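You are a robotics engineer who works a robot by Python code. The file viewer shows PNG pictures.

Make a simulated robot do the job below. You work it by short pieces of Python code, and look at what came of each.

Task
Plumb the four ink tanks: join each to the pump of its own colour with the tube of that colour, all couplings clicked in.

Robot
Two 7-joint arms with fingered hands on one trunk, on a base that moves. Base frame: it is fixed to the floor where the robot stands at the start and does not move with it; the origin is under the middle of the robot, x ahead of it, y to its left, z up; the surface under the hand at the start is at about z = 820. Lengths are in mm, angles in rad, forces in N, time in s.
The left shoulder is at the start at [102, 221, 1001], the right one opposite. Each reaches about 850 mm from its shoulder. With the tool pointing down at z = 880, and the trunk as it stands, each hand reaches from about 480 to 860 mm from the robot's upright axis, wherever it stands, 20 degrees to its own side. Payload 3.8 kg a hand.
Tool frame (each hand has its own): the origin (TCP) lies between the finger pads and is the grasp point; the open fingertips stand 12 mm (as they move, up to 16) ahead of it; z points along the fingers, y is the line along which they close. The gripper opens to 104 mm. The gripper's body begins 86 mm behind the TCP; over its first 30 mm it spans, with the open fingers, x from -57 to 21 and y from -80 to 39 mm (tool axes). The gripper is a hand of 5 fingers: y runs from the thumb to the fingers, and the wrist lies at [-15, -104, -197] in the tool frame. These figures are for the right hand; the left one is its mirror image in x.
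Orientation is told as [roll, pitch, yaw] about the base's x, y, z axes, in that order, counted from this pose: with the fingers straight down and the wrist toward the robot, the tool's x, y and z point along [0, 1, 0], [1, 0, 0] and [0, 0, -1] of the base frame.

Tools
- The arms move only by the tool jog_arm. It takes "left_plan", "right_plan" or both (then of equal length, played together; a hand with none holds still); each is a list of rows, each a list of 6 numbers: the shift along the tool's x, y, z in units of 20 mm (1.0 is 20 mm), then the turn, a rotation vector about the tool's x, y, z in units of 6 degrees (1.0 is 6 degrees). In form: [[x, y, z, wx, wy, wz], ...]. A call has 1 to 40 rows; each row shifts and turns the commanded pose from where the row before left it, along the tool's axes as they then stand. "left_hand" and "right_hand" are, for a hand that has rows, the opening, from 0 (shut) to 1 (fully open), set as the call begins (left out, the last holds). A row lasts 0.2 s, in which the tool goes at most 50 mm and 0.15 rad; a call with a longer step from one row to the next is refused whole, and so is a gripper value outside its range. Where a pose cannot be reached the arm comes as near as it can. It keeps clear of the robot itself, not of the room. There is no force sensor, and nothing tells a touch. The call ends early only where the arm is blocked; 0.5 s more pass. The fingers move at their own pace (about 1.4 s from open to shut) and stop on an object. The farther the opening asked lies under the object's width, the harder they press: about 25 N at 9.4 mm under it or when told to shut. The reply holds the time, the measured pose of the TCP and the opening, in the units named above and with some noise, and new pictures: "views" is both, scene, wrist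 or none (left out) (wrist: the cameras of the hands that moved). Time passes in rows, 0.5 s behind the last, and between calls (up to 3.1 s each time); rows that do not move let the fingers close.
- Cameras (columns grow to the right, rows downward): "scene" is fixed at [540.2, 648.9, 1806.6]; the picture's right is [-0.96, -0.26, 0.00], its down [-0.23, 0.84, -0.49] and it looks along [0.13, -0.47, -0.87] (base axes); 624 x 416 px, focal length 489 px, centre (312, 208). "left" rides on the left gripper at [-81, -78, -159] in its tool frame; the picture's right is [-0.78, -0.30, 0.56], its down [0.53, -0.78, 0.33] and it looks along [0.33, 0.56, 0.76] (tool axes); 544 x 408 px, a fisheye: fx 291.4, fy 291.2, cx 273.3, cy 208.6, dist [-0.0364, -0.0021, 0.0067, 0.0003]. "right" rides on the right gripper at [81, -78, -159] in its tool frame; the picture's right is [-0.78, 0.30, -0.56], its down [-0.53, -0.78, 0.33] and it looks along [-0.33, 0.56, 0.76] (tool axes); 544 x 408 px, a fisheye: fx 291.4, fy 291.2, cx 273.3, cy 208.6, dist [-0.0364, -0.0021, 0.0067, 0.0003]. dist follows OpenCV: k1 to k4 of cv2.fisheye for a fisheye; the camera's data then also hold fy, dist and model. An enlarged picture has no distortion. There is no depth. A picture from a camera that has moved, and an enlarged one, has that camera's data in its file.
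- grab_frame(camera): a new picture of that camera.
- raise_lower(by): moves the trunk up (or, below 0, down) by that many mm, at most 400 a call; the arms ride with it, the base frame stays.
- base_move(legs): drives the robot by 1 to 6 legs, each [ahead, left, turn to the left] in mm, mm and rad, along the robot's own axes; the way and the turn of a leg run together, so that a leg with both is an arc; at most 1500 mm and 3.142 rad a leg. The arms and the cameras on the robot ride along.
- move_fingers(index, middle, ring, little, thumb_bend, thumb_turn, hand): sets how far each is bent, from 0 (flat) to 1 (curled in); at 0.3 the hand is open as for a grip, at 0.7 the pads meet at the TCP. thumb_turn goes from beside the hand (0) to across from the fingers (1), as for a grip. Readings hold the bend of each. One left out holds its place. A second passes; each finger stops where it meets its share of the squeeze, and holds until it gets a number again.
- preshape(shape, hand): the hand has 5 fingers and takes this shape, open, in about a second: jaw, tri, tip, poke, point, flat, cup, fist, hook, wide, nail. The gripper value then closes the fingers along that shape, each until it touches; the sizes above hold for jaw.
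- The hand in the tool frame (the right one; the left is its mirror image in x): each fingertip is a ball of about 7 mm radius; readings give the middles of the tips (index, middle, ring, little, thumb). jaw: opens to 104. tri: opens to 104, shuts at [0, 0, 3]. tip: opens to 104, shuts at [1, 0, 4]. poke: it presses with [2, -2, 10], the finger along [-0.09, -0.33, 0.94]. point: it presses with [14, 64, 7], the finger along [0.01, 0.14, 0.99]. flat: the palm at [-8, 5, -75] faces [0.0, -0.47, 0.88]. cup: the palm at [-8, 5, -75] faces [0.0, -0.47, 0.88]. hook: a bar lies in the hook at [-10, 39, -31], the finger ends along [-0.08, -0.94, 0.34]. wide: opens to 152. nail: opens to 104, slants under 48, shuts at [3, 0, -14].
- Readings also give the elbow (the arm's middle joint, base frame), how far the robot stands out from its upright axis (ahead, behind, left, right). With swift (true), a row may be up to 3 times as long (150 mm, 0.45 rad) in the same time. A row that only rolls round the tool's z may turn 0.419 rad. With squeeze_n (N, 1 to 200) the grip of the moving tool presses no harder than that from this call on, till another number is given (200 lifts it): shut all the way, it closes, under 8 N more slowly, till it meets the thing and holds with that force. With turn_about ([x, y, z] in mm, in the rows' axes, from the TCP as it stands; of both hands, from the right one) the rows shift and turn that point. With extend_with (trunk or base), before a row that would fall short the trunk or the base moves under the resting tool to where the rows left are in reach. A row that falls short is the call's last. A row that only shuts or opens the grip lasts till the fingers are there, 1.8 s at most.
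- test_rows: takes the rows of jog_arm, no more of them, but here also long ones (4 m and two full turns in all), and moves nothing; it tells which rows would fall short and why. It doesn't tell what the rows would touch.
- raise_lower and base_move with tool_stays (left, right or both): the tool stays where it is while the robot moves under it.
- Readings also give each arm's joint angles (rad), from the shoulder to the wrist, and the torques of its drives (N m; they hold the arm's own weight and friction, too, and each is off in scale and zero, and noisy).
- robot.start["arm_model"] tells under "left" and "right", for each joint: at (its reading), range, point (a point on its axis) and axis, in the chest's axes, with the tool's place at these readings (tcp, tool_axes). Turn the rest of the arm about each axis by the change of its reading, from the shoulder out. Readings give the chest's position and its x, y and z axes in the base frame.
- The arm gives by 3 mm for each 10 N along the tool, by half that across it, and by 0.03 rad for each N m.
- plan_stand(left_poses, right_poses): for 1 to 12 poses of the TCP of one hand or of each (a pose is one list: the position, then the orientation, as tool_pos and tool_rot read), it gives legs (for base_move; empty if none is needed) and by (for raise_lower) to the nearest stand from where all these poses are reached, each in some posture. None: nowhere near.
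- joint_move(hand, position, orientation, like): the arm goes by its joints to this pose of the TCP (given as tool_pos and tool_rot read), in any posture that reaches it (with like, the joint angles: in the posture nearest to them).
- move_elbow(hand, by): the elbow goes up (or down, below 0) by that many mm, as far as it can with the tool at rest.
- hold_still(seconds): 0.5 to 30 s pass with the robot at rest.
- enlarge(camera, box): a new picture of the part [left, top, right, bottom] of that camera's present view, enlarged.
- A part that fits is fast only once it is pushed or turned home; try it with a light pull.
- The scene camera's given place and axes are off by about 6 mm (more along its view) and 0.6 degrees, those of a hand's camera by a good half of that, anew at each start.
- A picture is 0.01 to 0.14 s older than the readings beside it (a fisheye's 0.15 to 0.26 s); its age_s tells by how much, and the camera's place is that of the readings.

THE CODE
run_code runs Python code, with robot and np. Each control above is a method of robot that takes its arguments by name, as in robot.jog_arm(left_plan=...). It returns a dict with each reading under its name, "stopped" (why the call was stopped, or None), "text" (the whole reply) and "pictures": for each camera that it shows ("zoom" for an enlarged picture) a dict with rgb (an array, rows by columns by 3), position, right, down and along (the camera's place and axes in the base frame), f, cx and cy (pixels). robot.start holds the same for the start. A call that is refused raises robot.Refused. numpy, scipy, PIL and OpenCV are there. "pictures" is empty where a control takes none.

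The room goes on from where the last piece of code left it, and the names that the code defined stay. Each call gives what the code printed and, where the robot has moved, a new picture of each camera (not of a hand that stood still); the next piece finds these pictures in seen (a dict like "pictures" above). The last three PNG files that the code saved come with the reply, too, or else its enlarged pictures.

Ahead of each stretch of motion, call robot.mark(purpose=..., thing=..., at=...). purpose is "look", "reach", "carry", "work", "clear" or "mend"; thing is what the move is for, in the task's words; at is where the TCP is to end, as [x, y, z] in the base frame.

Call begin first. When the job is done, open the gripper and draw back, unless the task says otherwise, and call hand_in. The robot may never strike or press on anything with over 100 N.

Request:
begin()

```text
The code runs in /workdir/runs/start0.
clock: 0.0
left_tool_pos: [433.2, 264.0, 1199.5]
left_tool_rot: [0.0, 0.001, -0.001]
left_finger_gap: 103.9
left_shape: jaw
left_bend: [0.3, 0.3, 0.3, 0.3, 0.3, 0.97]
left_fingertips: [[-5.4, 57.6, 3.8], [10.4, 58.7, 3.6], [28.0, 59.8, 0.4], [42.7, 56.8, -19.1], [0.9, -58.7, 1.3]]
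left_joint angles: [2.702, 1.0, -1.248, 1.674, 1.712, -2.011, 0.719]
left_joint torques: [8.15, -5.34, 4.56, -2.36, -0.44, 0.53, 0.01]
left_elbow: [218.3, 451.1, 1138.2]
right_tool_pos: [490.4, -53.8, 1171.4]
right_tool_rot: [0.0, 0.0, 0.001]
right_finger_gap: 103.5
right_shape: jaw
right_bend: [0.3, 0.3, 0.3, 0.3, 0.3, 0.97]
right_fingertips: [[5.6, 58.0, 2.4], [-11.3, 59.5, 4.1], [-28.3, 58.9, 0.4], [-42.5, 56.7, -18.4], [-0.4, -58.7, 2.2]]
right_joint angles: [2.449, 0.421, -1.086, 1.529, -1.689, 2.009, -2.082]
right_joint torques: [13.55, 1.19, 5.64, -3.35, -0.58, -0.62, 0.02]
right_elbow: [331.8, -317.8, 1158.0]
trunk travel left (down, up): [-100.0, 356.0]
robot x, y, heading: [1.6, 1.2, 0.0]
stands out: [568.0, 316.0, 525.0, 394.0]
chest position: [64.4, -0.3, 1013.4]
chest axes: [[0.9459, 0.0, -0.3246], [0.0, 1.0, -0.0001], [0.3246, 0.0001, 0.9459]]
at 0 s; pictures: scene, right, left
```

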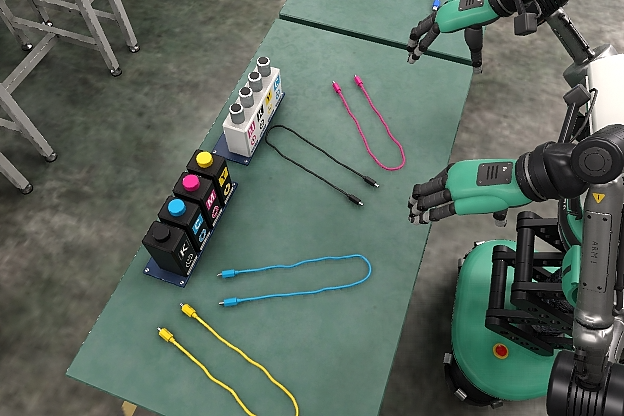

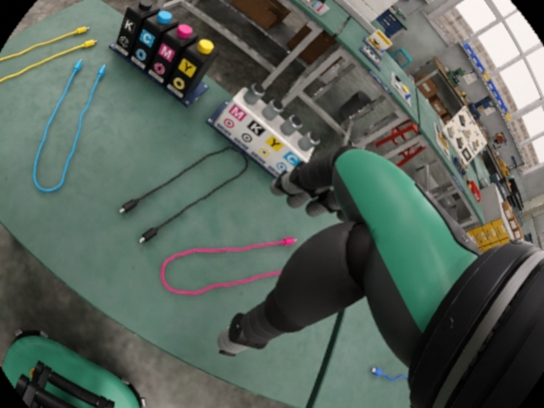

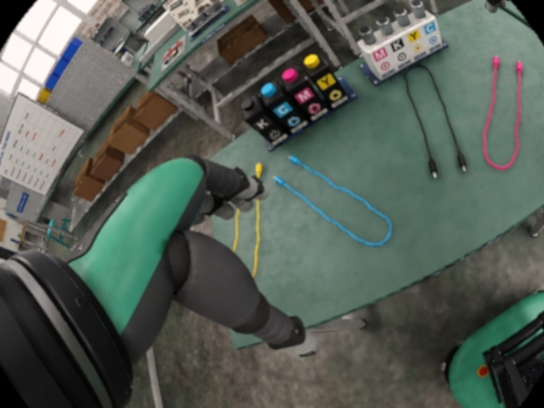

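```python
import numpy as np, cv2
from PIL import Image
s=robot.start
print(s.keys())
for k,v in s['pictures'].items():
    print(k,{a:(b if a!='rgb' else b.shape) for a,b in v.items()})
print(s['arm_model'])
r1=robot.enlarge(camera='scene',box=[130,135,260,295]); 
r2=robot.enlarge(camera='scene',box=[200,45,310,175])
r3=robot.enlarge(camera='scene',box=[145,255,255,355])
for r in (r1,r2,r3):
    print({a:(b if a!='rgb' else b.shape) for a,b in r['pictures']['zoom'].items()})
```

```text
dict_keys(['stopped', 'text', 'clock', 'left_tool_pos', 'left_tool_rot', 'left_finger_gap', 'left_shape', 'left_bend', 'left_fingertips', 'left_joint angles', 'left_joint torques', 'left_elbow', 'right_tool_pos', 'right_tool_rot', 'right_finger_gap', 'right_shape', 'right_bend', 'right_fingertips', 'right_joint angles', 'right_joint torques', 'right_elbow', 'trunk travel left (down, up)', 'robot x, y, heading', 'stands out', 'chest position', 'chest axes', 'pictures', 'arm_model'])
scene {'position': array([ 540.2,  648.9, 1806.6]), 'right': array([-0.9647, -0.2635,  0.    ]), 'down': array([-0.2294,  0.8399, -0.4918]), 'along': array([ 0.1296, -0.4745, -0.8707]), 'f': 489.1, 'cx': 312.0, 'cy': 208.0, 'age_s': 0.02, 'rgb': (416, 624, 3)}
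right {'position': array([ 413.2,   25.9, 1329.3]), 'right': array([ 0.2967, -0.7764,  0.5561]), 'down': array([-0.7776, -0.5344, -0.3313]), 'along': array([ 0.5544, -0.3341, -0.7623]), 'f': 291.4, 'cx': 273.3, 'cy': 208.6, 'fy': 291.2, 'dist': array([-0.0364, -0.0021,  0.0067,  0.0003]), 'model': 'fisheye', 'age_s': 0.205, 'rgb': (408, 544, 3)}
left {'position': array([ 354.5,  182.4, 1358.8]), 'right': array([-0.2971, -0.7766, -0.5556]), 'down': array([-0.7773,  0.5346, -0.3317]), 'along': array([ 0.5546,  0.3333, -0.7624]), 'f': 291.4, 'cx': 273.3, 'cy': 208.6, 'fy': 291.2, 'dist': array([-0.0364, -0.0021,  0.0067,  0.0003]), 'model': 'fisheye', 'age_s': 0.214, 'rgb': (408, 544, 3)}
{'left': {'at': [2.70125, 1.00007, -1.24791, 1.67412, 1.71199, -2.0101, 0.71908], 'range': [[-1.15192, 2.96706], [-0.40143, 2.56563], [-2.56563, 2.56563], [0.03491, 2.51327], [-2.86234, 2.86234], [-2.00713, 2.00713], [-3.00197, 3.00197]], 'point': [[39.6, 152.0, 0.2], [39.6, 221.0, 0.2], [59.8, 294.8, 43.0], [108.4, 451.6, 168.3], [118.3, 412.2, 269.5], [124.8, 279.2, 448.4], [170.4, 279.2, 417.6]], 'axis': [[0.0, -1.0, -0.0001], [-0.9047, 0.0, 0.426], [-0.2301, -0.8415, -0.4888], [0.9717, -0.1714, -0.1625], [-0.029, 0.5964, -0.8021], [-0.3687, -0.7523, -0.546], [-0.8286, -0.0002, 0.5599]], 'slides': [False, False, False, False, False, False, False], 'tcp': [287.6, 264.2, 295.7], 'tool_axes': [[-0.0001, 1.0, 0.0003], [0.9458, 0.0, 0.3248], [0.3248, 0.0003, -0.9458]]}, 'right': {'at': [2.44817, 0.42062, -1.08629, 1.52961, -1.68965, 2.00852, -2.08131], 'range': [[-1.15192, 2.96706], [-0.40143, 2.56563], [-2.56563, 2.56563], [0.03491, 2.51327], [-2.86234, 2.86234], [-2.00713, 2.00713], [-3.00197, 3.00197]], 'point': [[39.6, -152.1, 0.2], [39.6, -221.2, 0.2], [90.7, -256.9, 61.7], [206.1, -316.5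, 222.2], [212.7, -246.6, 305.7], [189.6, -70.4, 440.4], [235.2, -70.4, 409.6]], 'axis': [[0.0, -1.0, -0.0001], [0.7693, 0.0001, -0.6389], [0.5832, -0.4083, 0.7022], [-0.8022, -0.4252, 0.419], [-0.1034, 0.7902, 0.604], [-0.4887, 0.4886, -0.7228], [0.8284, 0.0001, -0.5601]], 'slides': [False, False, False, False, False, False, False], 'tcp': [352.4, -55.4, 287.7], 'tool_axes': [[-0.0001, 1.0, 0.0], [0.9459, 0.0001, 0.3246], [0.3246, 0.0, -0.9459]]}}
{'position': array([ 540.2,  648.9, 1806.6]), 'right': array([-0.9647, -0.2635,  0.    ]), 'down': array([-0.2294,  0.8399, -0.4918]), 'along': array([ 0.1296, -0.4745, -0.8707]), 'f': 1271.6, 'cx': 616.2, 'cy': 189.8, 'age_s': 0.02, 'rgb': (416, 624, 3)}
{'position': array([ 540.2,  648.9, 1806.6]), 'right': array([-0.9647, -0.2635,  0.    ]), 'down': array([-0.2294,  0.8399, -0.4918]), 'along': array([ 0.1296, -0.4745, -0.8707]), 'f': 1565.1, 'cx': 494.4, 'cy': 521.6, 'age_s': 0.02, 'rgb': (416, 624, 3)}
{'position': array([ 540.2,  648.9, 1806.6]), 'right': array([-0.9647, -0.2635,  0.    ]), 'down': array([-0.2294,  0.8399, -0.4918]), 'along': array([ 0.1296, -0.4745, -0.8707]), 'f': 2034.6, 'cx': 777.9, 'cy': -195.5, 'age_s': 0.02, 'rgb': (416, 624, 3)}
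at 0 s; pictures: 002_zoom.png, 003_zoom.png, 004_zoom.png
```

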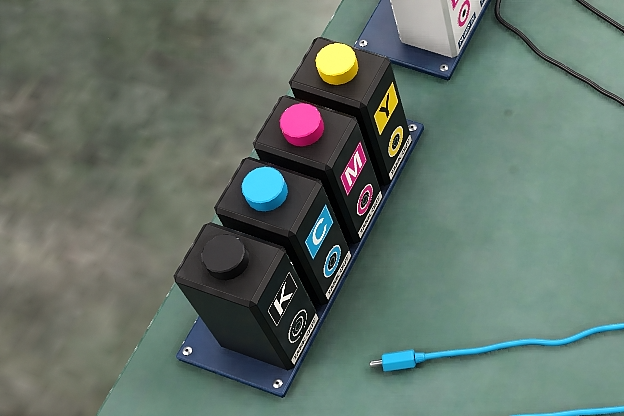

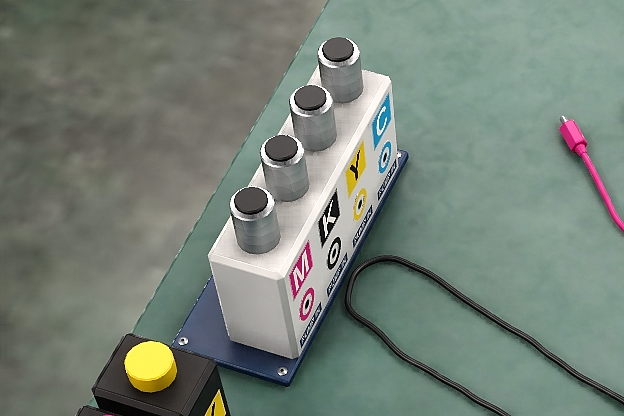

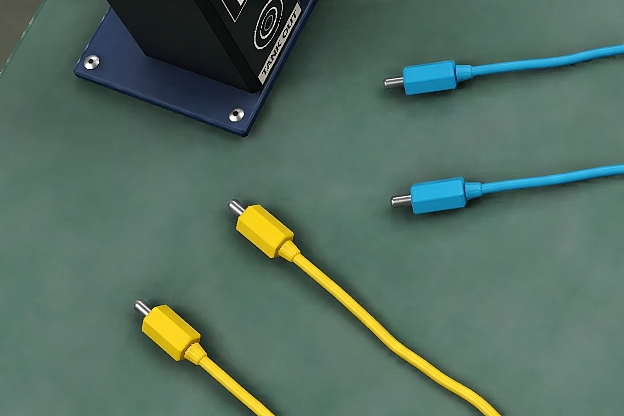

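```python
Z={}
def zoom(cam,box,name=None):
    r=robot.enlarge(camera=cam,box=[int(b) for b in box])
    p=r['pictures']['zoom']
    if name: Z[name]=p
    return p
for n,c,b in [('r_tank','right',[105,0,225,110]),('r_pump','right',[205,75,325,185]),('l_tank','left',[240,50,360,150])]:
    p=zoom(c,b,n)
    print({a:(b if a!='rgb' else b.shape) for a,b in p.items()})
```

```text
{'position': array([ 413.2,   25.9, 1329.3]), 'right': array([ 0.2967, -0.7764,  0.5561]), 'down': array([-0.7776, -0.5344, -0.3313]), 'along': array([ 0.5544, -0.3341, -0.7623]), 'f': 749.0, 'cx': 664.6, 'cy': 811.5, 'age_s': 0.205, 'rgb': (544, 544, 3)}
{'position': array([ 413.2,   25.9, 1329.3]), 'right': array([ 0.2967, -0.7764,  0.5561]), 'down': array([-0.7776, -0.5344, -0.3313]), 'along': array([ 0.5544, -0.3341, -0.7623]), 'f': 1193.1, 'cx': 310.9, 'cy': 624.5, 'age_s': 0.205, 'rgb': (544, 544, 3)}
{'position': array([ 354.5,  182.4, 1358.8]), 'right': array([-0.2971, -0.7766, -0.5556]), 'down': array([-0.7773,  0.5346, -0.3317]), 'along': array([ 0.5546,  0.3333, -0.7624]), 'f': 1136.1, 'cx': 147.1, 'cy': 751.2, 'age_s': 0.214, 'rgb': (544, 544, 3)}
at 0 s; pictures: 005_zoom.png, 006_zoom.png, 007_zoom.png
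```

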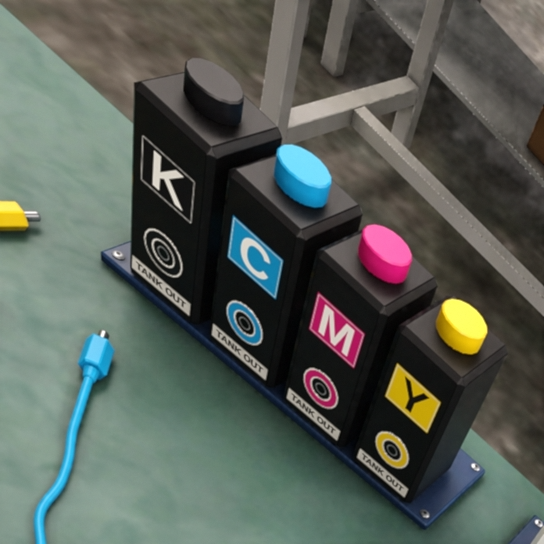

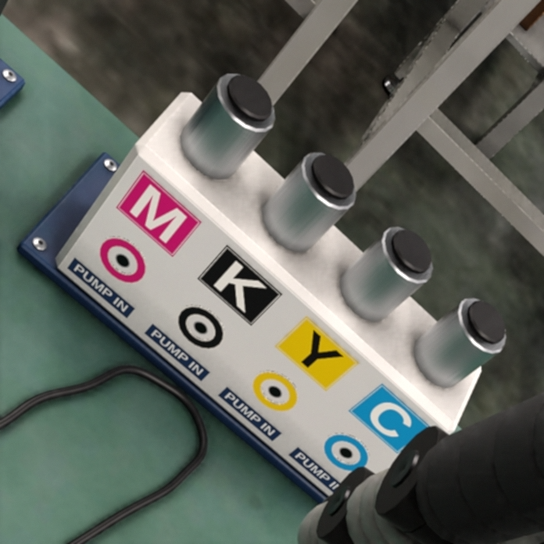

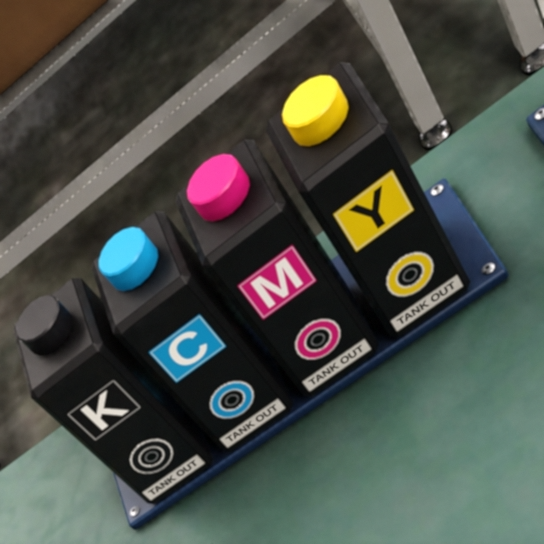

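```python
p=zoom('left',[350,0,460,110],'l_pump')
p=zoom('scene',[165,165,245,275],'s_tank')
p=zoom('scene',[225,75,295,160],'s_pump')
for n in ['l_pump','s_tank','s_pump']:
    print({a:(b if a!='rgb' else b.shape) for a,b in Z[n].items()})
```

```text
{'position': array([ 354.5,  182.4, 1358.8]), 'right': array([-0.2971, -0.7766, -0.5556]), 'down': array([-0.7773,  0.5346, -0.3317]), 'along': array([ 0.5546,  0.3333, -0.7624]), 'f': 700.4, 'cx': -184.4, 'cy': 798.6, 'age_s': 0.214, 'rgb': (544, 544, 3)}
{'position': array([ 540.2,  648.9, 1806.6]), 'right': array([-0.9647, -0.2635,  0.    ]), 'down': array([-0.2294,  0.8399, -0.4918]), 'along': array([ 0.1296, -0.4745, -0.8707]), 'f': 1849.7, 'cx': 716.7, 'cy': 162.6, 'age_s': 0.02, 'rgb': (416, 624, 3)}
{'position': array([ 540.2,  648.9, 1806.6]), 'right': array([-0.9647, -0.2635,  0.    ]), 'down': array([-0.2294,  0.8399, -0.4918]), 'along': array([ 0.1296, -0.4745, -0.8707]), 'f': 2393.7, 'cx': 566.5, 'cy': 650.9, 'age_s': 0.02, 'rgb': (416, 624, 3)}
at 0 s; pictures: 008_zoom.png, 009_zoom.png, 010_zoom.png
```

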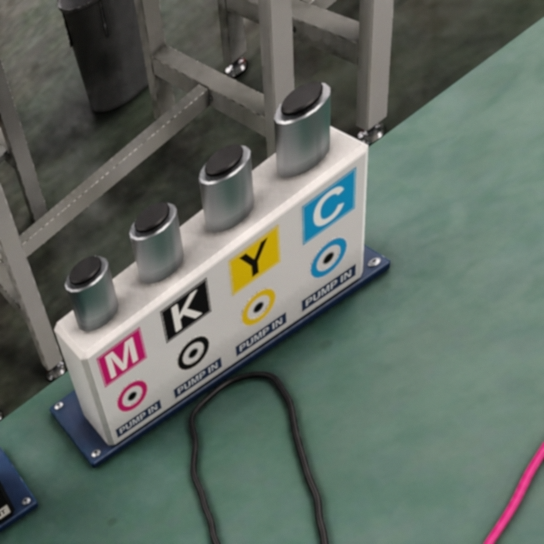

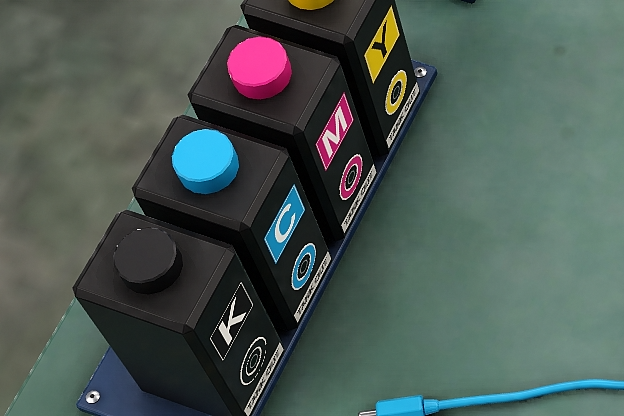

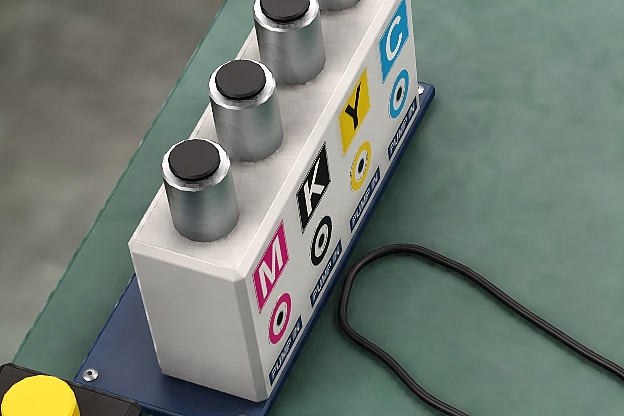

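```python
from scipy.spatial.transform import Rotation as Rot
from scipy.optimize import least_squares
np.set_printoptions(precision=2,suppress=True,linewidth=160)
def camR(p):
    M=np.array([p['right'],p['down'],p['along']],float).T
    u,_,vt=np.linalg.svd(M); return u@vt
def ray_c(p,uv):
    u,v=uv
    if p.get('model')=='fisheye':
        K=np.array([[p['f'],0,p['cx']],[0,p['fy'],p['cy']],[0,0,1.]])
        q=cv2.fisheye.undistortPoints(np.array([[[u,v]]],float),K,np.array(p['dist'],float))[0,0]
        d=np.array([q[0],q[1],1.])
    else:
        d=np.array([(u-p['cx'])/p['f'],(v-p['cy'])/p['f'],1.])
    return d/np.linalg.norm(d)
def ray(p,uv): return np.array(p['position'],float), camR(p)@ray_c(p,uv)
def proj_c(p,c):
    if p.get('model')=='fisheye':
        r=np.hypot(c[0],c[1]); th=np.arctan2(r,c[2]); k=p['dist']
        td=th*(1+k[0]*th**2+k[1]*th**4+k[2]*th**6+k[3]*th**8)
        return np.array([p['cx']+p['f']*td*c[0]/r,p['cy']+p['fy']*td*c[1]/r])
    return np.array([p['cx']+p['f']*c[0]/c[2],p['cy']+p['f']*c[1]/c[2]])
def proj(p,X): return proj_c(p,camR(p).T@(np.array(X,float)-p['position']))
def tri(obs):
    A=np.zeros((3,3));b=np.zeros(3)
    rs=[ray(p,uv) for p,uv in obs]
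    for o,d in rs:
        M=np.eye(3)-np.outer(d,d);A+=M;b+=M@o
    X=np.linalg.solve(A,b)
    return X,[round(float(np.linalg.norm(np.cross(X-o,d))),1) for o,d in rs]
def onz(p,uv,z):
    o,d=ray(p,uv); return o+d*(z-o[2])/d[2]
OB={
'tK':[('r_tank',(162.5,252.5)),('l_tank',(151.5,456.5)),('s_tank',(253,361))],
'tC':[('r_tank',(244.5,323)),('l_tank',(231.7,400)),('s_tank',(303.5,266))],
'tM':[('r_tank',(320.7,388)),('l_tank',(318,339.5)),('s_tank',(351,177))],
'tY':[('r_tank',(392,450)),('l_tank',(410,274.5)),('s_tank',(396,93))],
'pM':[('r_pump',(122.7,260.5)),('l_pump',(132,396)),('s_pump',(280,318))],
'pK':[('r_pump',(200.7,327.5)),('l_pump',(193,353)),('s_pump',(321.5,240))],
'pY':[('r_pump',(275,391.5)),('l_pump',(258.5,306.5)),('s_pump',(361,166))],
'pC':[('r_pump',(346,452.5)),('l_pump',(328.7,257.5)),('s_pump',(399,95))],
'sc1':[('r_tank',(119,255)),('l_tank',(134.5,511.5))],
'sc2':[('r_tank',(426,514)),('l_tank',(489,268)),('s_tank',(421,72))],
'sc3':[('r_tank',(476,467)),('l_tank',(437,190))],
'sc4':[('r_pump',(40,244)),('l_pump',(96,454))],
'sc5':[('r_pump',(110.5,165)),('l_pump',(59,406)),('s_pump',(90.5,374.5))],
'sc6':[('l_pump',(374.5,262)),('s_pump',(421,90))],
}
for k,v in OB.items():
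    print(k,*tri([(Z[n],uv) for n,uv in v]), tri([(Z[n],uv) for n,uv in v[:2]]))
```

```text
tK [892.69 323.92 873.4 ] [2.1, 4.8, 3.5] (array([874.42, 314.34, 891.67]), [0.1, 0.1])
tC [887.19 262.71 873.77] [1.8, 4.4, 3.4] (array([871.1 , 256.08, 890.17]), [0.1, 0.1])
tM [881.74 201.87 874.12] [2.0, 4.4, 3.5] (array([865.61, 197.13, 890.78]), [0.5, 0.5])
tY [876.42 141.1  874.02] [1.8, 4.4, 3.7] (array([860.84, 138.36, 890.44]), [0.3, 0.3])
pM [862.94  -4.51 875.47] [1.5, 3.6, 3.2] (array([849.04,  -2.62, 890.33]), [0.5, 0.5])
pK [858.16 -55.07 876.1 ] [1.5, 3.5, 3.0] (array([844.52, -51.7 , 890.74]), [0.6, 0.6])
pY [ 853.61 -105.59  876.44] [1.5, 3.6, 3.3] (array([ 839.02, -100.35,  892.22]), [0.6, 0.6])
pC [ 849.09 -156.01  876.51] [1.6, 3.6, 3.3] (array([ 834.52, -149.15,  892.42]), [0.9, 0.9])
sc1 [888.03 351.73 851.69] [0.1, 0.1] (array([888.03, 351.73, 851.69]), [0.1, 0.1])
sc2 [880.87 101.62 835.64] [1.7, 4.0, 4.0] (array([867.79, 100.1 , 850.88]), [0.5, 0.5])
sc3 [945.86  94.09 851.79] [0.3, 0.3] (array([945.86,  94.09, 851.79]), [0.3, 0.3])
sc4 [861.63  33.51 850.54] [0.8, 0.8] (array([861.63,  33.51, 850.54]), [0.8, 0.8])
sc5 [956.67  25.96 835.57] [1.8, 4.0, 3.2] (array([937.75,  27.23, 853.54]), [0.6, 0.6])
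sc6 [ 851.37 -194.59  838.51] [2.9, 2.9] (array([ 851.37, -194.59,  838.51]), [2.9, 2.9])
at 0 s; pictures: none, as the robot has not moved
```

```python
p=zoom('scene',[150,285,254,354],'s_yc')
p=zoom('scene',[310,60,414,129],'s_m')
p=zoom('scene',[310,160,414,229],'s_k')
for n in ['s_yc','s_m','s_k']:
    print({a:(b if a!='rgb' else b.shape) for a,b in Z[n].items()})
def up(p,box,k=4,interp=cv2.INTER_CUBIC):
    im=p['rgb'][box[1]:box[3],box[0]:box[2]]
    return cv2.resize(im,None,fx=k,fy=k,interpolation=interp)
def save(im,name): Image.fromarray(im).save(name)
save(Z['s_yc']['rgb'],'a.png');save(Z['s_m']['rgb'],'b.png');save(Z['s_k']['rgb'],'c.png')
```

```text
{'position': array([ 540.2,  648.9, 1806.6]), 'right': array([-0.96, -0.26,  0.  ]), 'down': array([-0.23,  0.84, -0.49]), 'along': array([ 0.13, -0.47, -0.87]), 'f': 2934.5, 'cx': 972.0, 'cy': -461.0, 'age_s': 0.02, 'rgb': (416, 624, 3)}
{'position': array([ 540.2,  648.9, 1806.6]), 'right': array([-0.96, -0.26,  0.  ]), 'down': array([-0.23,  0.84, -0.49]), 'along': array([ 0.13, -0.47, -0.87]), 'f': 2934.5, 'cx': 12.0, 'cy': 889.0, 'age_s': 0.02, 'rgb': (416, 624, 3)}
{'position': array([ 540.2,  648.9, 1806.6]), 'right': array([-0.96, -0.26,  0.  ]), 'down': array([-0.23,  0.84, -0.49]), 'along': array([ 0.13, -0.47, -0.87]), 'f': 2934.5, 'cx': 12.0, 'cy': 289.0, 'age_s': 0.02, 'rgb': (416, 624, 3)}
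at 0 s; pictures: a.png, b.png, c.png
```

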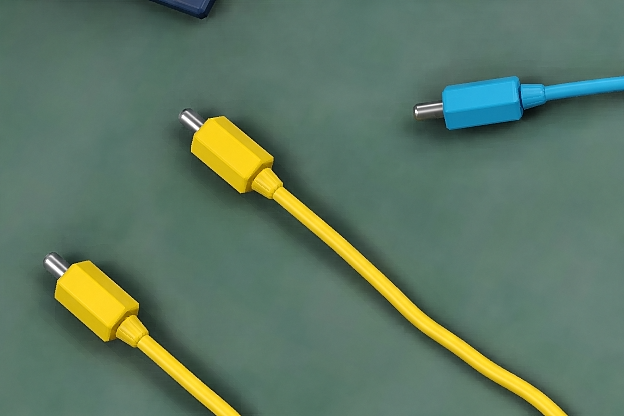

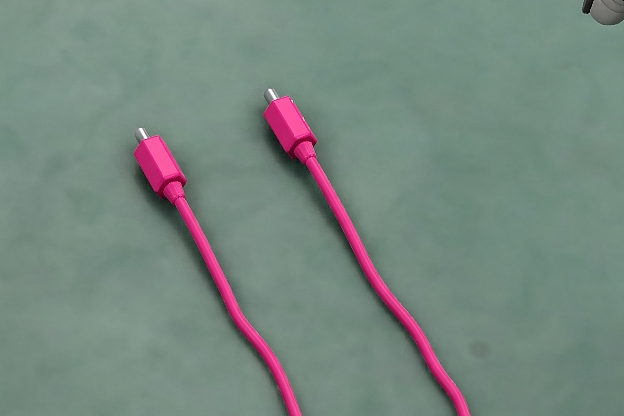

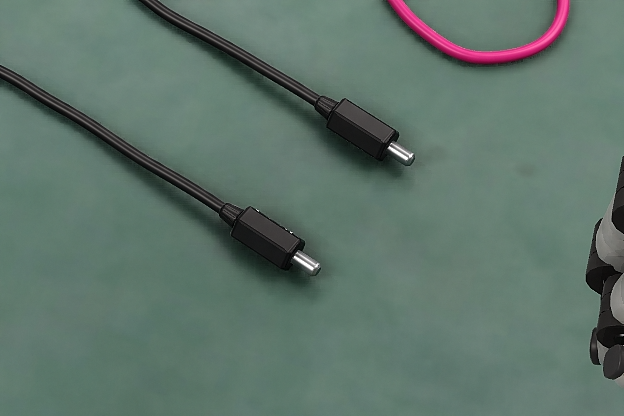

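```python
a=np.hstack([up(Z['s_yc'],[165,95,305,215],4),up(Z['s_yc'],[405,45,555,165],4)])
b=np.hstack([up(Z['s_k'],[200,180,340,300],4),up(Z['s_k'],[285,75,435,195],4)])
save(np.vstack([a,b]),'a.png')
zoom('right',[50,15,120,85],'r_yc'); zoom('right',[105,185,175,255],'r_k'); zoom('left',[245,135,315,205],'l_yc'); zoom('left',[410,130,480,200],'l_k'); zoom('left',[474,35,544,105],'l_m'); zoom('right',[255,215,325,285],'r_m');zoom('scene',[200,240,304,309],'s_c')
save(np.hstack([Z['r_yc']['rgb'],Z['r_k']['rgb'],Z['r_m']['rgb']]),'b.png')
save(np.hstack([Z['l_yc']['rgb'],Z['l_k']['rgb'],Z['l_m']['rgb']]),'c.png')
```

```text
at 0 s; pictures: a.png, b.png, c.png
```

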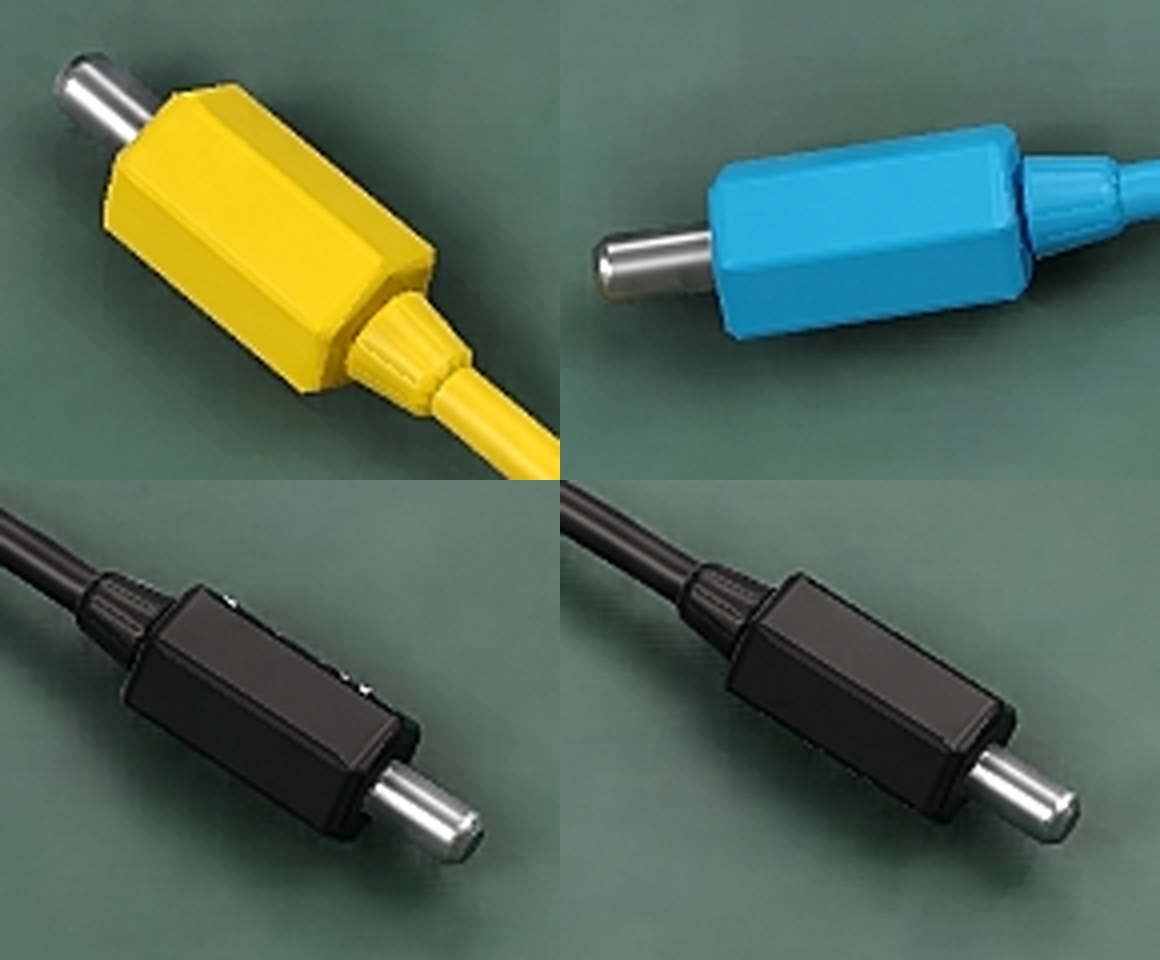

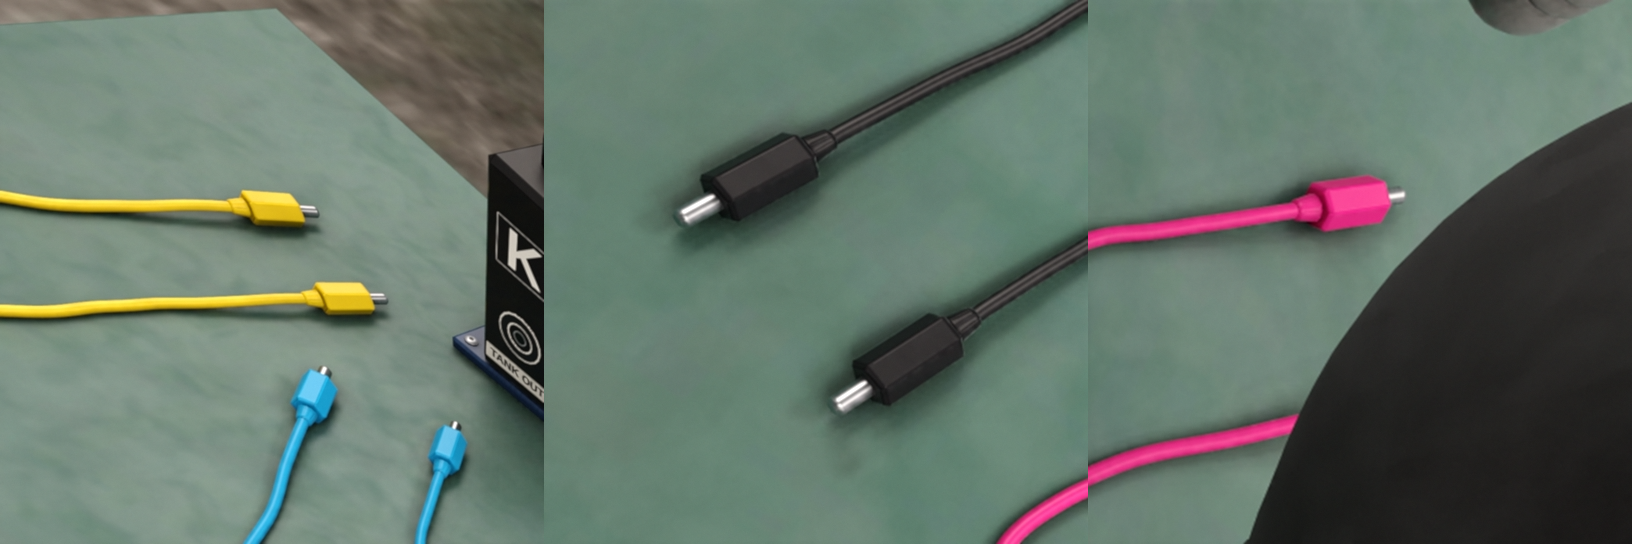

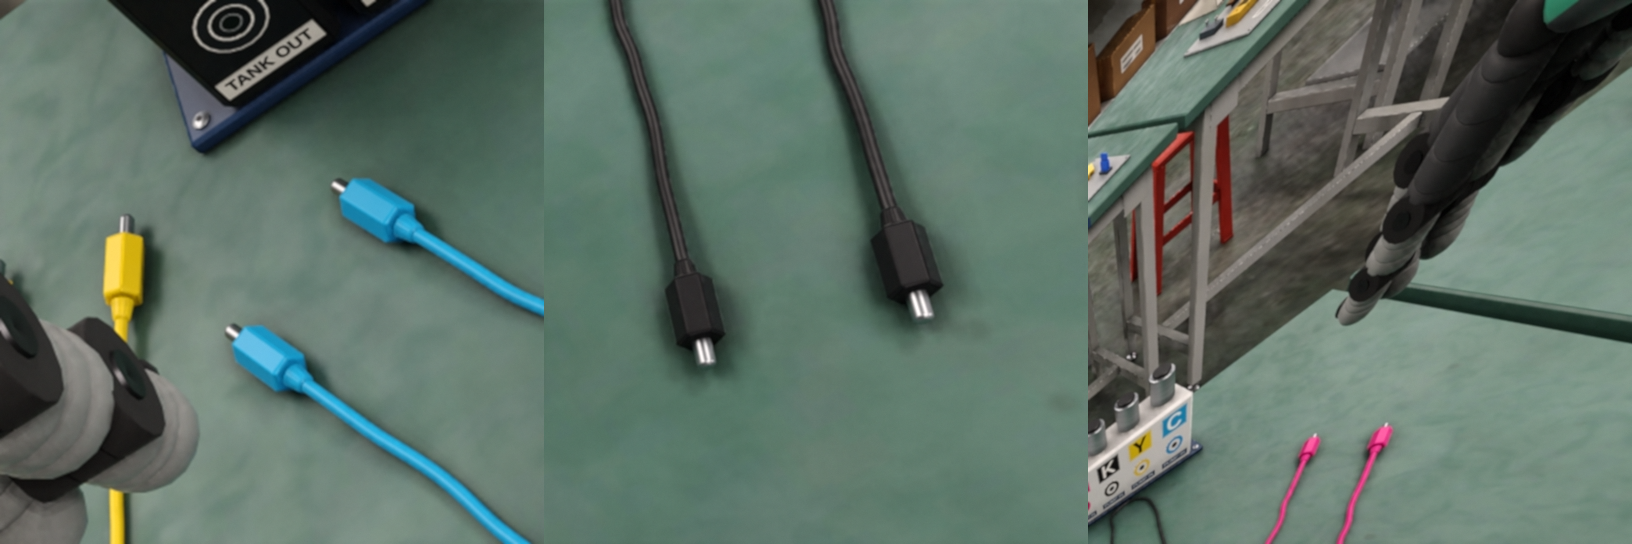

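```python
save(Z['s_c']['rgb'],'a.png')
OB.update({
'y1':[('r_yc',(273,208.5)),('s_yc',(96.5,301))],
'y2':[('r_yc',(344.5,298.5)),('l_yc',(124,269)),('s_yc',(232,155))],
'c1':[('r_yc',(314,396)),('l_yc',(268,358)),('s_yc',(482.5,103))],
'k1':[('r_k',(760-544,176.5)),('l_k',(695-544,311)),('s_k',(268,238))],
'k2':[('r_k',(908-544,359)),('l_k',(906.5-544,263)),('s_k',(363,129.5))],
'm1':[('r_m',(1350-1088,203.5)),('l_m',(1310-1088,448.5)),('s_m',(160.5,166.5))],
'm2':[('l_m',(1381-1088,439)),('s_m',(290,126))],
'c2':[('r_yc',(447.5,450)),('l_yc',(377,210))],
'k1t':[('r_k',(678-544,218)),('l_k',(707-544,361)),('s_k',(318.5,270.5))],
'k2t':[('r_k',(834-544,406)),('l_k',(924-544,315)),('s_k',(412,160.5))],
'y2t':[('r_yc',(386.5,298.5)),('l_yc',(126.5,216)),('s_yc',(182.5,112))],
'y1t':[('r_yc',(318,212)),('s_yc',(47,256.5))],
'c1t':[('r_yc',(326.5,368)),('l_yc',(227,328)),('s_yc',(415,112))],
})
def adj(p,e):
    q=dict(p); R=camR(p)@Rot.from_rotvec(e[3:]).as_matrix()
    q['position']=np.array(p['position'])+camR(p)@e[:3]
    q['right'],q['down'],q['along']=R.T
    return q
names=list(OB)
X0=np.array([tri([(Z[n],uv) for n,uv in OB[k]])[0] for k in names])
def res(x):
    E={'s':x[0:6],'r':x[6:12],'l':x[12:18]}; X=x[20:].reshape(-1,3); r=[]
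    A={n:adj(Z[n],E[n[0]]) for n in Z if n[1]=='_'}
    for k,Xi in zip(names,X):
        for n,uv in OB[k]:
            r+=list((proj(A[n],Xi)-uv)/1.0)
        if k[0] in 'tp': r.append((Xi[2]-x[18])/0.3)
        if k[0] in 'ycmk': r.append((Xi[2]-x[19])/0.4)
    r+=list(E['s'][:3]/np.array([4,4,8]))+list(E['s'][3:]/0.007)
    for c in 'rl': r+=list(E[c][:3]/np.array([2.5,2.5,4]))+list(E[c][3:]/0.0045)
    return np.array(r)
x0=np.r_[np.zeros(18),870,830,X0.ravel()]
sol=least_squares(res,x0,x_scale='jac')
x=sol.x; print(sol.cost,len(sol.fun)); 
cov=np.linalg.inv(sol.jac.T@sol.jac); sd=np.sqrt(np.diag(cov))
for i in range(3): print(x[6*i:6*i+3],np.degrees(x[6*i+3:6*i+6]))
print(x[18:20],sd[18:20])
P0={}
for k,Xi,s_ in zip(names,x[20:].reshape(-1,3),sd[20:].reshape(-1,3)): P0[k]=Xi; print(k,Xi,s_)
E0={'scene':x[0:6].copy(),'right':x[6:12].copy(),'left':x[12:18].copy()}
```

```text
22.60922870065621 185
[-1.42 -0.55  9.72] [ 0.34 -0.04 -0.02]
[2.16 1.08 1.35] [0.11 0.02 0.08]
[-2.18  2.09  0.8 ] [ 0.12  0.   -0.22]
[878.13 838.92] [5.02 5.34]
tK [891.47 321.39 878.17] [5.17 2.79 5.02]
tC [886.47 260.64 878.15] [5.13 2.54 5.02]
tM [881.47 200.21 878.13] [5.09 2.39 5.02]
tY [876.4  139.77 878.07] [5.07 2.37 5.02]
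pM [864.37  -5.7  878.11] [5.03 2.81 5.02]
pK [860.13 -56.43 878.14] [5.03 3.1  5.03]
pY [ 855.94 -107.09  878.13] [5.03 3.42 5.03]
pC [ 851.66 -157.63  878.11] [5.04 3.78 5.03]
sc1 [903.32 358.91 839.  ] [5.94 3.31 5.89]
sc2 [881.16 100.38 839.53] [5.21 2.47 5.43]
sc3 [964.69  94.02 838.04] [6.88 2.64 6.2 ]
sc4 [877.51  31.58 837.13] [5.94 2.69 6.18]
sc5 [956.98  24.96 839.48] [5.88 2.85 5.44]
sc6 [ 853.11 -193.96  843.27] [5.21 4.29 5.67]
y1 [889.56 467.95 838.95] [5.28 3.67 5.36]
y2 [865.85 409.98 838.74] [5.05 3.25 5.35]
c1 [790.43 370.97 838.79] [4.41 2.91 5.34]
k1 [600.17  66.92 838.68] [3.07 2.21 5.34]
k2 [575.47   9.47 838.69] [2.96 2.47 5.35]
m1 [ 722.23 -255.25  838.88] [4.2  4.54 5.38]
m2 [ 672.57 -293.41  838.88] [3.9  4.8  5.37]
c2 [815.47 313.48 838.86] [4.66 2.65 5.36]
k1t [579.35  76.04 839.29] [2.95 2.15 5.34]
k2t [555.02  18.21 839.12] [2.84 2.4  5.35]
y2t [887.44 400.87 838.86] [5.24 3.22 5.36]
y1t [911.28 458.63 838.9 ] [5.47 3.63 5.37]
c1t [811.69 380.26 839.26] [4.59 2.99 5.34]
at 0 s; pictures: a.png
```

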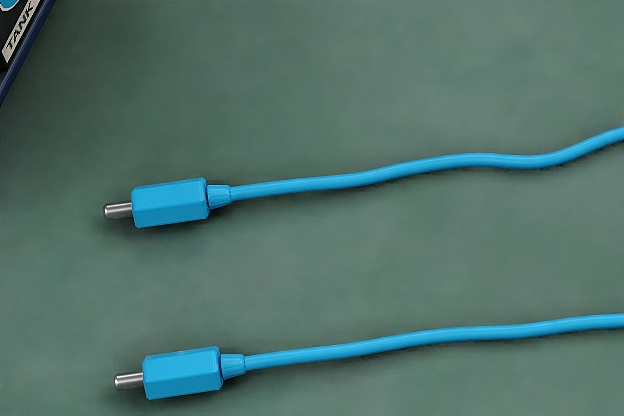

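```python
S0=adj(robot.start['pictures']['scene'],E0['scene'])
for uv in [(378,416),(473,65),(66,374),(280,16),(160,414)]: print('table',uv,onz(S0,uv,831))
for uv in [(370,270),(403,160),(272,128),(295,410),(250,410)]: print('tube',uv,onz(S0,uv,834))
for uv in [(455,300),(465,255),(452,350)]: print('base',uv,onz(S0,uv,250))
# top view
def topview(p,z=835,x0=350,x1=1050,y0=-450,y1=700,s=1.0):
    xs=np.arange(x1,x0,-1/s); ys=np.arange(y1,y0,-1/s)
    Xg,Yg=np.meshgrid(xs,ys,indexing='ij')
    Pw=np.stack([Xg,Yg,np.full_like(Xg,z)],-1)-p['position']
    c=Pw@camR(p)
    if p.get('model')=='fisheye':
        r=np.hypot(c[...,0],c[...,1]); th=np.arctan2(r,c[...,2]); k=p['dist']
        td=th*(1+k[0]*th**2+k[1]*th**4+k[2]*th**6+k[3]*th**8)
        u=p['cx']+p['f']*td*c[...,0]/r; v=p['cy']+p['fy']*td*c[...,1]/r
    else:
        u=p['cx']+p['f']*c[...,0]/c[...,2]; v=p['cy']+p['f']*c[...,1]/c[...,2]
    im=cv2.remap(p['rgb'],u.astype('f4'),v.astype('f4'),cv2.INTER_CUBIC)
    st=100 if s<2 else 20
    for x_ in range(int(np.ceil(x0/st)*st),int(x1),st):
        cv2.putText(im,str(x_),(0,int((x1-x_)*s)),0,0.4,(255,255,255)); 
        for y_ in range(int(np.ceil(y0/st)*st),int(y1),st): cv2.drawMarker(im,(int(round((y1-y_)*s)),int(round((x1-x_)*s))),(255,255,255),0,5)
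    for y_ in range(int(np.ceil(y0/st)*st),int(y1),st): cv2.putText(im,str(y_),(int((y1-y_)*s),12),0,0.4,(255,255,255))
    return im
save(topview(S0),'a.png')
AM=robot.start['arm_model']
for h in AM:
    pts=np.array(AM[h]['point']); print(h,np.linalg.norm(pts[3]-pts[1]),np.linalg.norm(pts[5]-pts[3]),np.linalg.norm(pts[5]-AM[h]['tcp']))
# heights of tank and pump
print(tri([(adj(Z['r_tank'],E0['right']),(462,320)),(adj(Z['l_tank'],E0['left']),(314,102))]))
print(tri([(adj(Z['r_tank'],E0['right']),(459,385)),(adj(Z['l_tank'],E0['left']),(386,130))]))
print(tri([(adj(Z['r_pump'],E0['right']),(249,97)),(adj(Z['s_pump'],E0['scene']),(193,158))]))
print(tri([(adj(Z['r_pump'],E0['right']),(138,150)),(adj(Z['s_pump'],E0['scene']),(238,272))]))
```

```text
table (378, 416) [457.07 501.75 831.  ]
table (473, 65) [ 383.84 -441.36  831.  ]
table (66, 374) [1046.29  586.03  831.  ]
table (280, 16) [ 952.38 -492.77  831.  ]
table (160, 414) [843.91 604.12 831.  ]
tube (370, 270) [530.84 225.17 834.  ]
tube (403, 160) [513.19 -74.63 834.  ]
tube (272, 128) [847.11 -84.89 834.  ]
tube (295, 410) [606.48 532.43 834.  ]
tube (250, 410) [686.24 554.27 834.  ]
base (455, 300) [231.54   1.58 250.  ]
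base (465, 255) [ 218.27 -169.86  250.  ]
base (452, 350) [220.42 167.21 250.  ]
left 293.5428588809478 329.31251115012316 223.7099237852447
right 293.4081457628605 329.3155022163396 223.70992378524468
(array([902.85, 135.9 , 985.25]), [0.1, 0.1])
(array([875.76, 115.84, 964.38]), [0.0, 0.0])
(array([894.85,  -8.1 , 979.82]), [0.5, 0.5])
(array([869.55,  17.7 , 937.41]), [1.4, 1.4])
at 0 s; pictures: a.png
```

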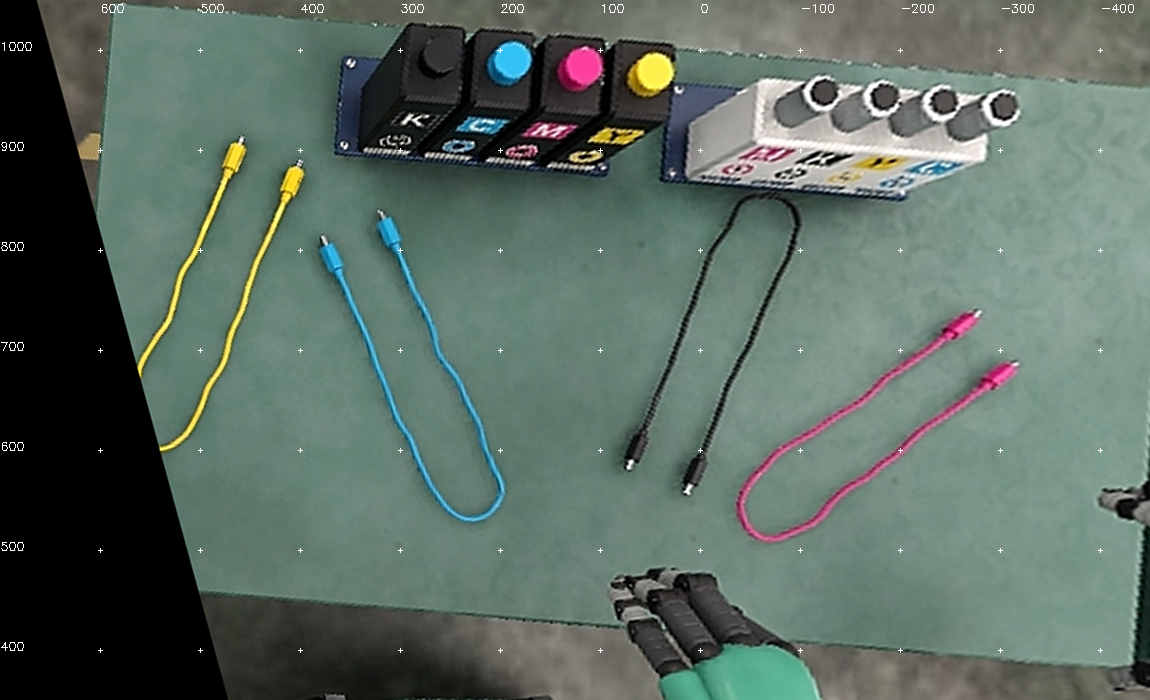

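```python
R0=np.array([[0,1,0],[1,0,0],[0,0,-1.]]).T
def rpy2R(rpy): return Rot.from_euler('xyz',rpy).as_matrix()@R0
def R2rpy(R): return Rot.from_matrix(R@R0.T).as_euler('xyz')
def chest(st):
    return np.array(st['chest position'],float), np.array(st['chest axes'],float).T
def fk(h,q,ch):
    m=AM[h]; R=np.eye(3); t=np.zeros(3); pts=[]
    for i in range(7):
        a=np.array(m['axis'][i]);a=a/np.linalg.norm(a);p=np.array(m['point'][i])
        pts.append(R@p+t)
        Ri=Rot.from_rotvec(a*(q[i]-m['at'][i])).as_matrix()
        t=t+R@(p-Ri@p); R=R@Ri
    cp,cR=ch
    return cp+cR@(R@np.array(m['tcp'])+t), cR@R@np.array(m['tool_axes']).T, [cp+cR@p for p in pts]
st=robot.start
for h in ['left','right']:
    print(fk(h,st[h+'_joint angles'],chest(st))[:2])
def graspR(h,head,th):
    a=np.array([np.cos(np.radians(head)),np.sin(np.radians(head)),0]); u=np.array([0,0,1.]); t=np.radians(th)
    z=-np.cos(t)*u+np.sin(t)*a; x=np.cos(t)*a+np.sin(t)*u
    if h=='left': x=-x
    return np.array([x,np.cross(z,x),z]).T
def ik(h,p,R,ch,q0,w=0.02):
    rg=np.array(AM[h]['range']); q0=np.clip(q0,rg[:,0]+1e-3,rg[:,1]-1e-3); mid=rg.mean(1); hw=(rg[:,1]-rg[:,0])/2
    def f(q):
        P,Rr,_=fk(h,q,ch)
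        return np.r_[(P-p),200*Rot.from_matrix(Rr@R.T).as_rotvec(),w*10*(q-q0),1.0*((q-mid)/hw)**4]
    s=least_squares(f,q0,bounds=(rg[:,0],rg[:,1]),max_nfev=60)
    return s.x,np.linalg.norm(s.fun[:6]),np.min(np.minimum(s.x-rg[:,0],rg[:,1]-s.x))
def chest_at(bx,by,hd,dz=0):
    cp,cR=chest(robot.start); Rz=Rot.from_euler('z',hd).as_matrix()
    return Rz@(cp-np.array([1.6,1.2,0]))+np.array([bx,by,dz]),Rz@cR
HEAD={'y1':-23,'y2':-23,'c1':23.5,'c2':23.5,'k1':156,'k2':156,'m1':-53,'m2':-53}
T={k:(P0[k],HEAD[k]) for k in HEAD}
for k in ['tK','tC','tM','tY','pM','pK','pY','pC']: T[k]=(P0[k]-[13,0,0],-4.75)
for h,ch in [('left',chest_at(140,0,0,50)),('right',chest_at(140,0,0,50)),('right',chest_at(140,250,0,50))]:
    print(h)
    for k,(p,hd) in T.items():
        q,e,mg=ik(h,p,graspR(h,hd,25),ch,np.array(st[h+'_joint angles']))
        print(k,q,round(e,1),round(mg,2),fk(h,q,ch)[2][3].round())
```

```text
(array([ 432.17,  264.06, 1199.88]), array([[-0.,  1.,  0.],
       [ 1.,  0.,  0.],
       [ 0.,  0., -1.]]))
(array([ 490.94,  -55.95, 1171.56]), array([[-0.,  1., -0.],
       [ 1.,  0.,  0.],
       [ 0., -0., -1.]]))
left
y1 [ 1.65  0.94 -1.27  1.14  0.79 -1.11  1.64] 0.0 0.9 [ 431.  439. 1010.]
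y2 [ 1.43  0.93 -0.99  1.39  0.61 -1.3   1.72] 0.0 0.71 [420. 440. 977.]
c1 [ 1.98  0.79 -1.79  1.45  0.99 -1.81  2.74] 0.0 0.2 [ 466.  407. 1061.]
c2 [ 1.96  0.6  -1.78  1.29  1.02 -1.84  2.77] 0.1 0.17 [ 498.  361. 1059.]
k1 [ 1.74  0.58 -1.46  1.46  2.19 -1.62 -0.95] 0.0 0.39 [ 498.  355. 1012.]
k2 [ 1.69  0.48 -1.41  1.51  2.14 -1.55 -0.81] 0.0 0.45 [508. 328. 999.]
m1 [ 1.79 -0.4  -1.57  1.    0.7  -1.53  2.22] 0.4 0.0 [ 496.   78. 1021.]
m2 [ 1.76 -0.4  -1.57  1.15  0.67 -1.58  2.32] 19.8 0.0 [ 495.   78. 1014.]
tK [ 1.79  0.68 -1.4   1.28  0.7  -1.62  2.17] 0.0 0.39 [ 484.  382. 1029.]
tC [ 1.96  0.58 -1.67  1.3   0.88 -1.62  2.35] 0.0 0.39 [ 500.  356. 1064.]
tM [ 1.99  0.45 -1.71  1.27  0.94 -1.66  2.44] 0.0 0.34 [ 515.  320. 1072.]
tY [ 2.03  0.29 -1.78  1.19  1.02 -1.68  2.51] 0.0 0.33 [ 527.  276. 1082.]
pM [ 1.98 -0.18 -1.73  0.75  1.02 -1.74  2.51] 0.0 0.22 [ 522.  139. 1067.]
pK [ 1.9  -0.4  -1.57  0.45  0.83 -1.73  2.42] 4.3 0.0 [ 498.   78. 1051.]
pY [ 1.9  -0.4  -1.57  0.55  0.84 -1.72  2.5 ] 26.9 0.0 [ 498.   78. 1050.]
pC [ 1.9  -0.4  -1.57  0.64  0.85 -1.68  2.57] 51.8 0.0 [ 498.   78. 1050.]
right
y1 [ 1.81 -0.4  -1.57  0.78 -2.17  1.18 -0.04] 299.0 0.0 [ 496.  -81. 1027.]
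y2 [ 1.82 -0.4  -1.57  0.78 -2.14  1.31 -0.04] 254.0 0.0 [ 497.  -81. 1031.]
c1 [ 1.77 -0.4  -1.57  0.91 -2.45  1.32 -0.57] 140.0 0.0 [ 495.  -81. 1016.]
c2 [ 1.78 -0.4  -1.57  0.83 -2.44  1.37 -0.63] 109.0 0.0 [ 496.  -81. 1020.]
k1 [ 1.44  0.53 -1.15  1.81 -1.57  1.16 -3.  ] 6.5 0.0 [ 484. -347.  943.]
k2 [ 1.31  0.7  -1.02  1.99 -1.57  1.22 -3.  ] 10.6 0.0 [ 448. -392.  931.]
m1 [ 2.26  0.37 -2.25  1.36 -1.37  1.86  0.29] 0.0 0.14 [ 509. -308. 1132.]
m2 [ 2.34  0.58 -2.26  1.65 -1.42  1.86  0.38] 0.0 0.15 [ 481. -364. 1142.]
tK [ 1.88 -0.4  -1.57  0.73 -2.26  1.39 -0.36] 177.4 0.0 [ 497.  -81. 1046.]
tC [ 1.89 -0.4  -1.57  0.69 -2.26  1.5  -0.4 ] 139.8 0.0 [ 497.  -81. 1049.]
tM [ 1.9  -0.4  -1.57  0.63 -2.26  1.59 -0.44] 104.0 0.0 [ 497.  -81. 1050.]
tY [ 1.9  -0.4  -1.57  0.56 -2.27  1.67 -0.5 ] 69.8 0.0 [ 497.  -81. 1051.]
pM [ 1.97 -0.34 -1.83  0.44 -2.02  1.75 -0.63] 0.0 0.07 [ 506.  -99. 1062.]
pK [ 2.09 -0.08 -1.96  0.86 -1.85  1.73 -0.48] 0.0 0.27 [ 526. -173. 1094.]
pY [ 2.15  0.1  -2.    1.08 -1.83  1.7  -0.43] 0.0 0.31 [ 527. -225. 1112.]
pC [ 2.18  0.26 -2.01  1.23 -1.86  1.68 -0.43] 0.0 0.33 [ 522. -272. 1118.]
right
y1 [ 1.84 -0.4  -1.57  0.59 -2.2   1.55 -0.19] 150.7 0.0 [ 497.  169. 1035.]
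y2 [ 1.84 -0.4  -1.57  0.56 -2.2   1.68 -0.22] 110.4 0.0 [ 497.  169. 1036.]
c1 [ 1.97 -0.29 -1.82  0.92 -2.09  1.63 -0.6 ] 0.0 0.11 [ 512.  138. 1061.]
c2 [ 2.02 -0.12 -1.87  1.08 -2.06  1.57 -0.6 ] 0.0 0.29 [ 526.   89. 1075.]
k1 [ 0.93  0.91 -0.43  2.06 -1.57  1.59 -3.  ] 78.9 0.0 [ 369. -195.  910.]
k2 [ 0.73  0.81 -0.09  2.08 -1.57  1.86 -3.  ] 96.1 0.0 [ 347. -181.  874.]
m1 [ 2.16  0.92 -2.09  1.31 -1.89  1.84 -0.18] 0.0 0.17 [ 435. -189. 1087.]
m2 [ 2.17  1.14 -2.04  1.51 -2.01  1.88 -0.2 ] 0.0 0.13 [ 383. -227. 1077.]
tK [ 1.9  -0.4  -1.57  0.42 -2.3   1.68 -0.61] 43.8 0.0 [ 497.  169. 1050.]
tC [ 1.9  -0.4  -1.58  0.3  -2.31  1.7  -0.7 ] 15.8 0.0 [ 497.  169. 1051.]
tM [ 2.   -0.19 -1.87  0.59 -1.97  1.72 -0.62] 0.0 0.21 [ 521.  110. 1071.]
tY [ 2.1   0.06 -1.97  0.94 -1.88  1.69 -0.52] 0.0 0.32 [ 530.   38. 1098.]
pM [ 2.15  0.5  -1.96  1.31 -2.    1.63 -0.56] 0.0 0.37 [ 504.  -89. 1106.]
pK [ 2.14  0.64 -1.93  1.36 -2.07  1.61 -0.62] 0.0 0.4 [ 487. -124. 1100.]
pY [ 2.12  0.76 -1.9   1.39 -2.13  1.58 -0.7 ] 0.0 0.43 [ 469. -153. 1091.]
pC [ 2.09  0.86 -1.85  1.38 -2.18  1.54 -0.78] 0.0 0.47 [ 450. -176. 1083.]
at 0 s; pictures: none, as the robot has not moved
```

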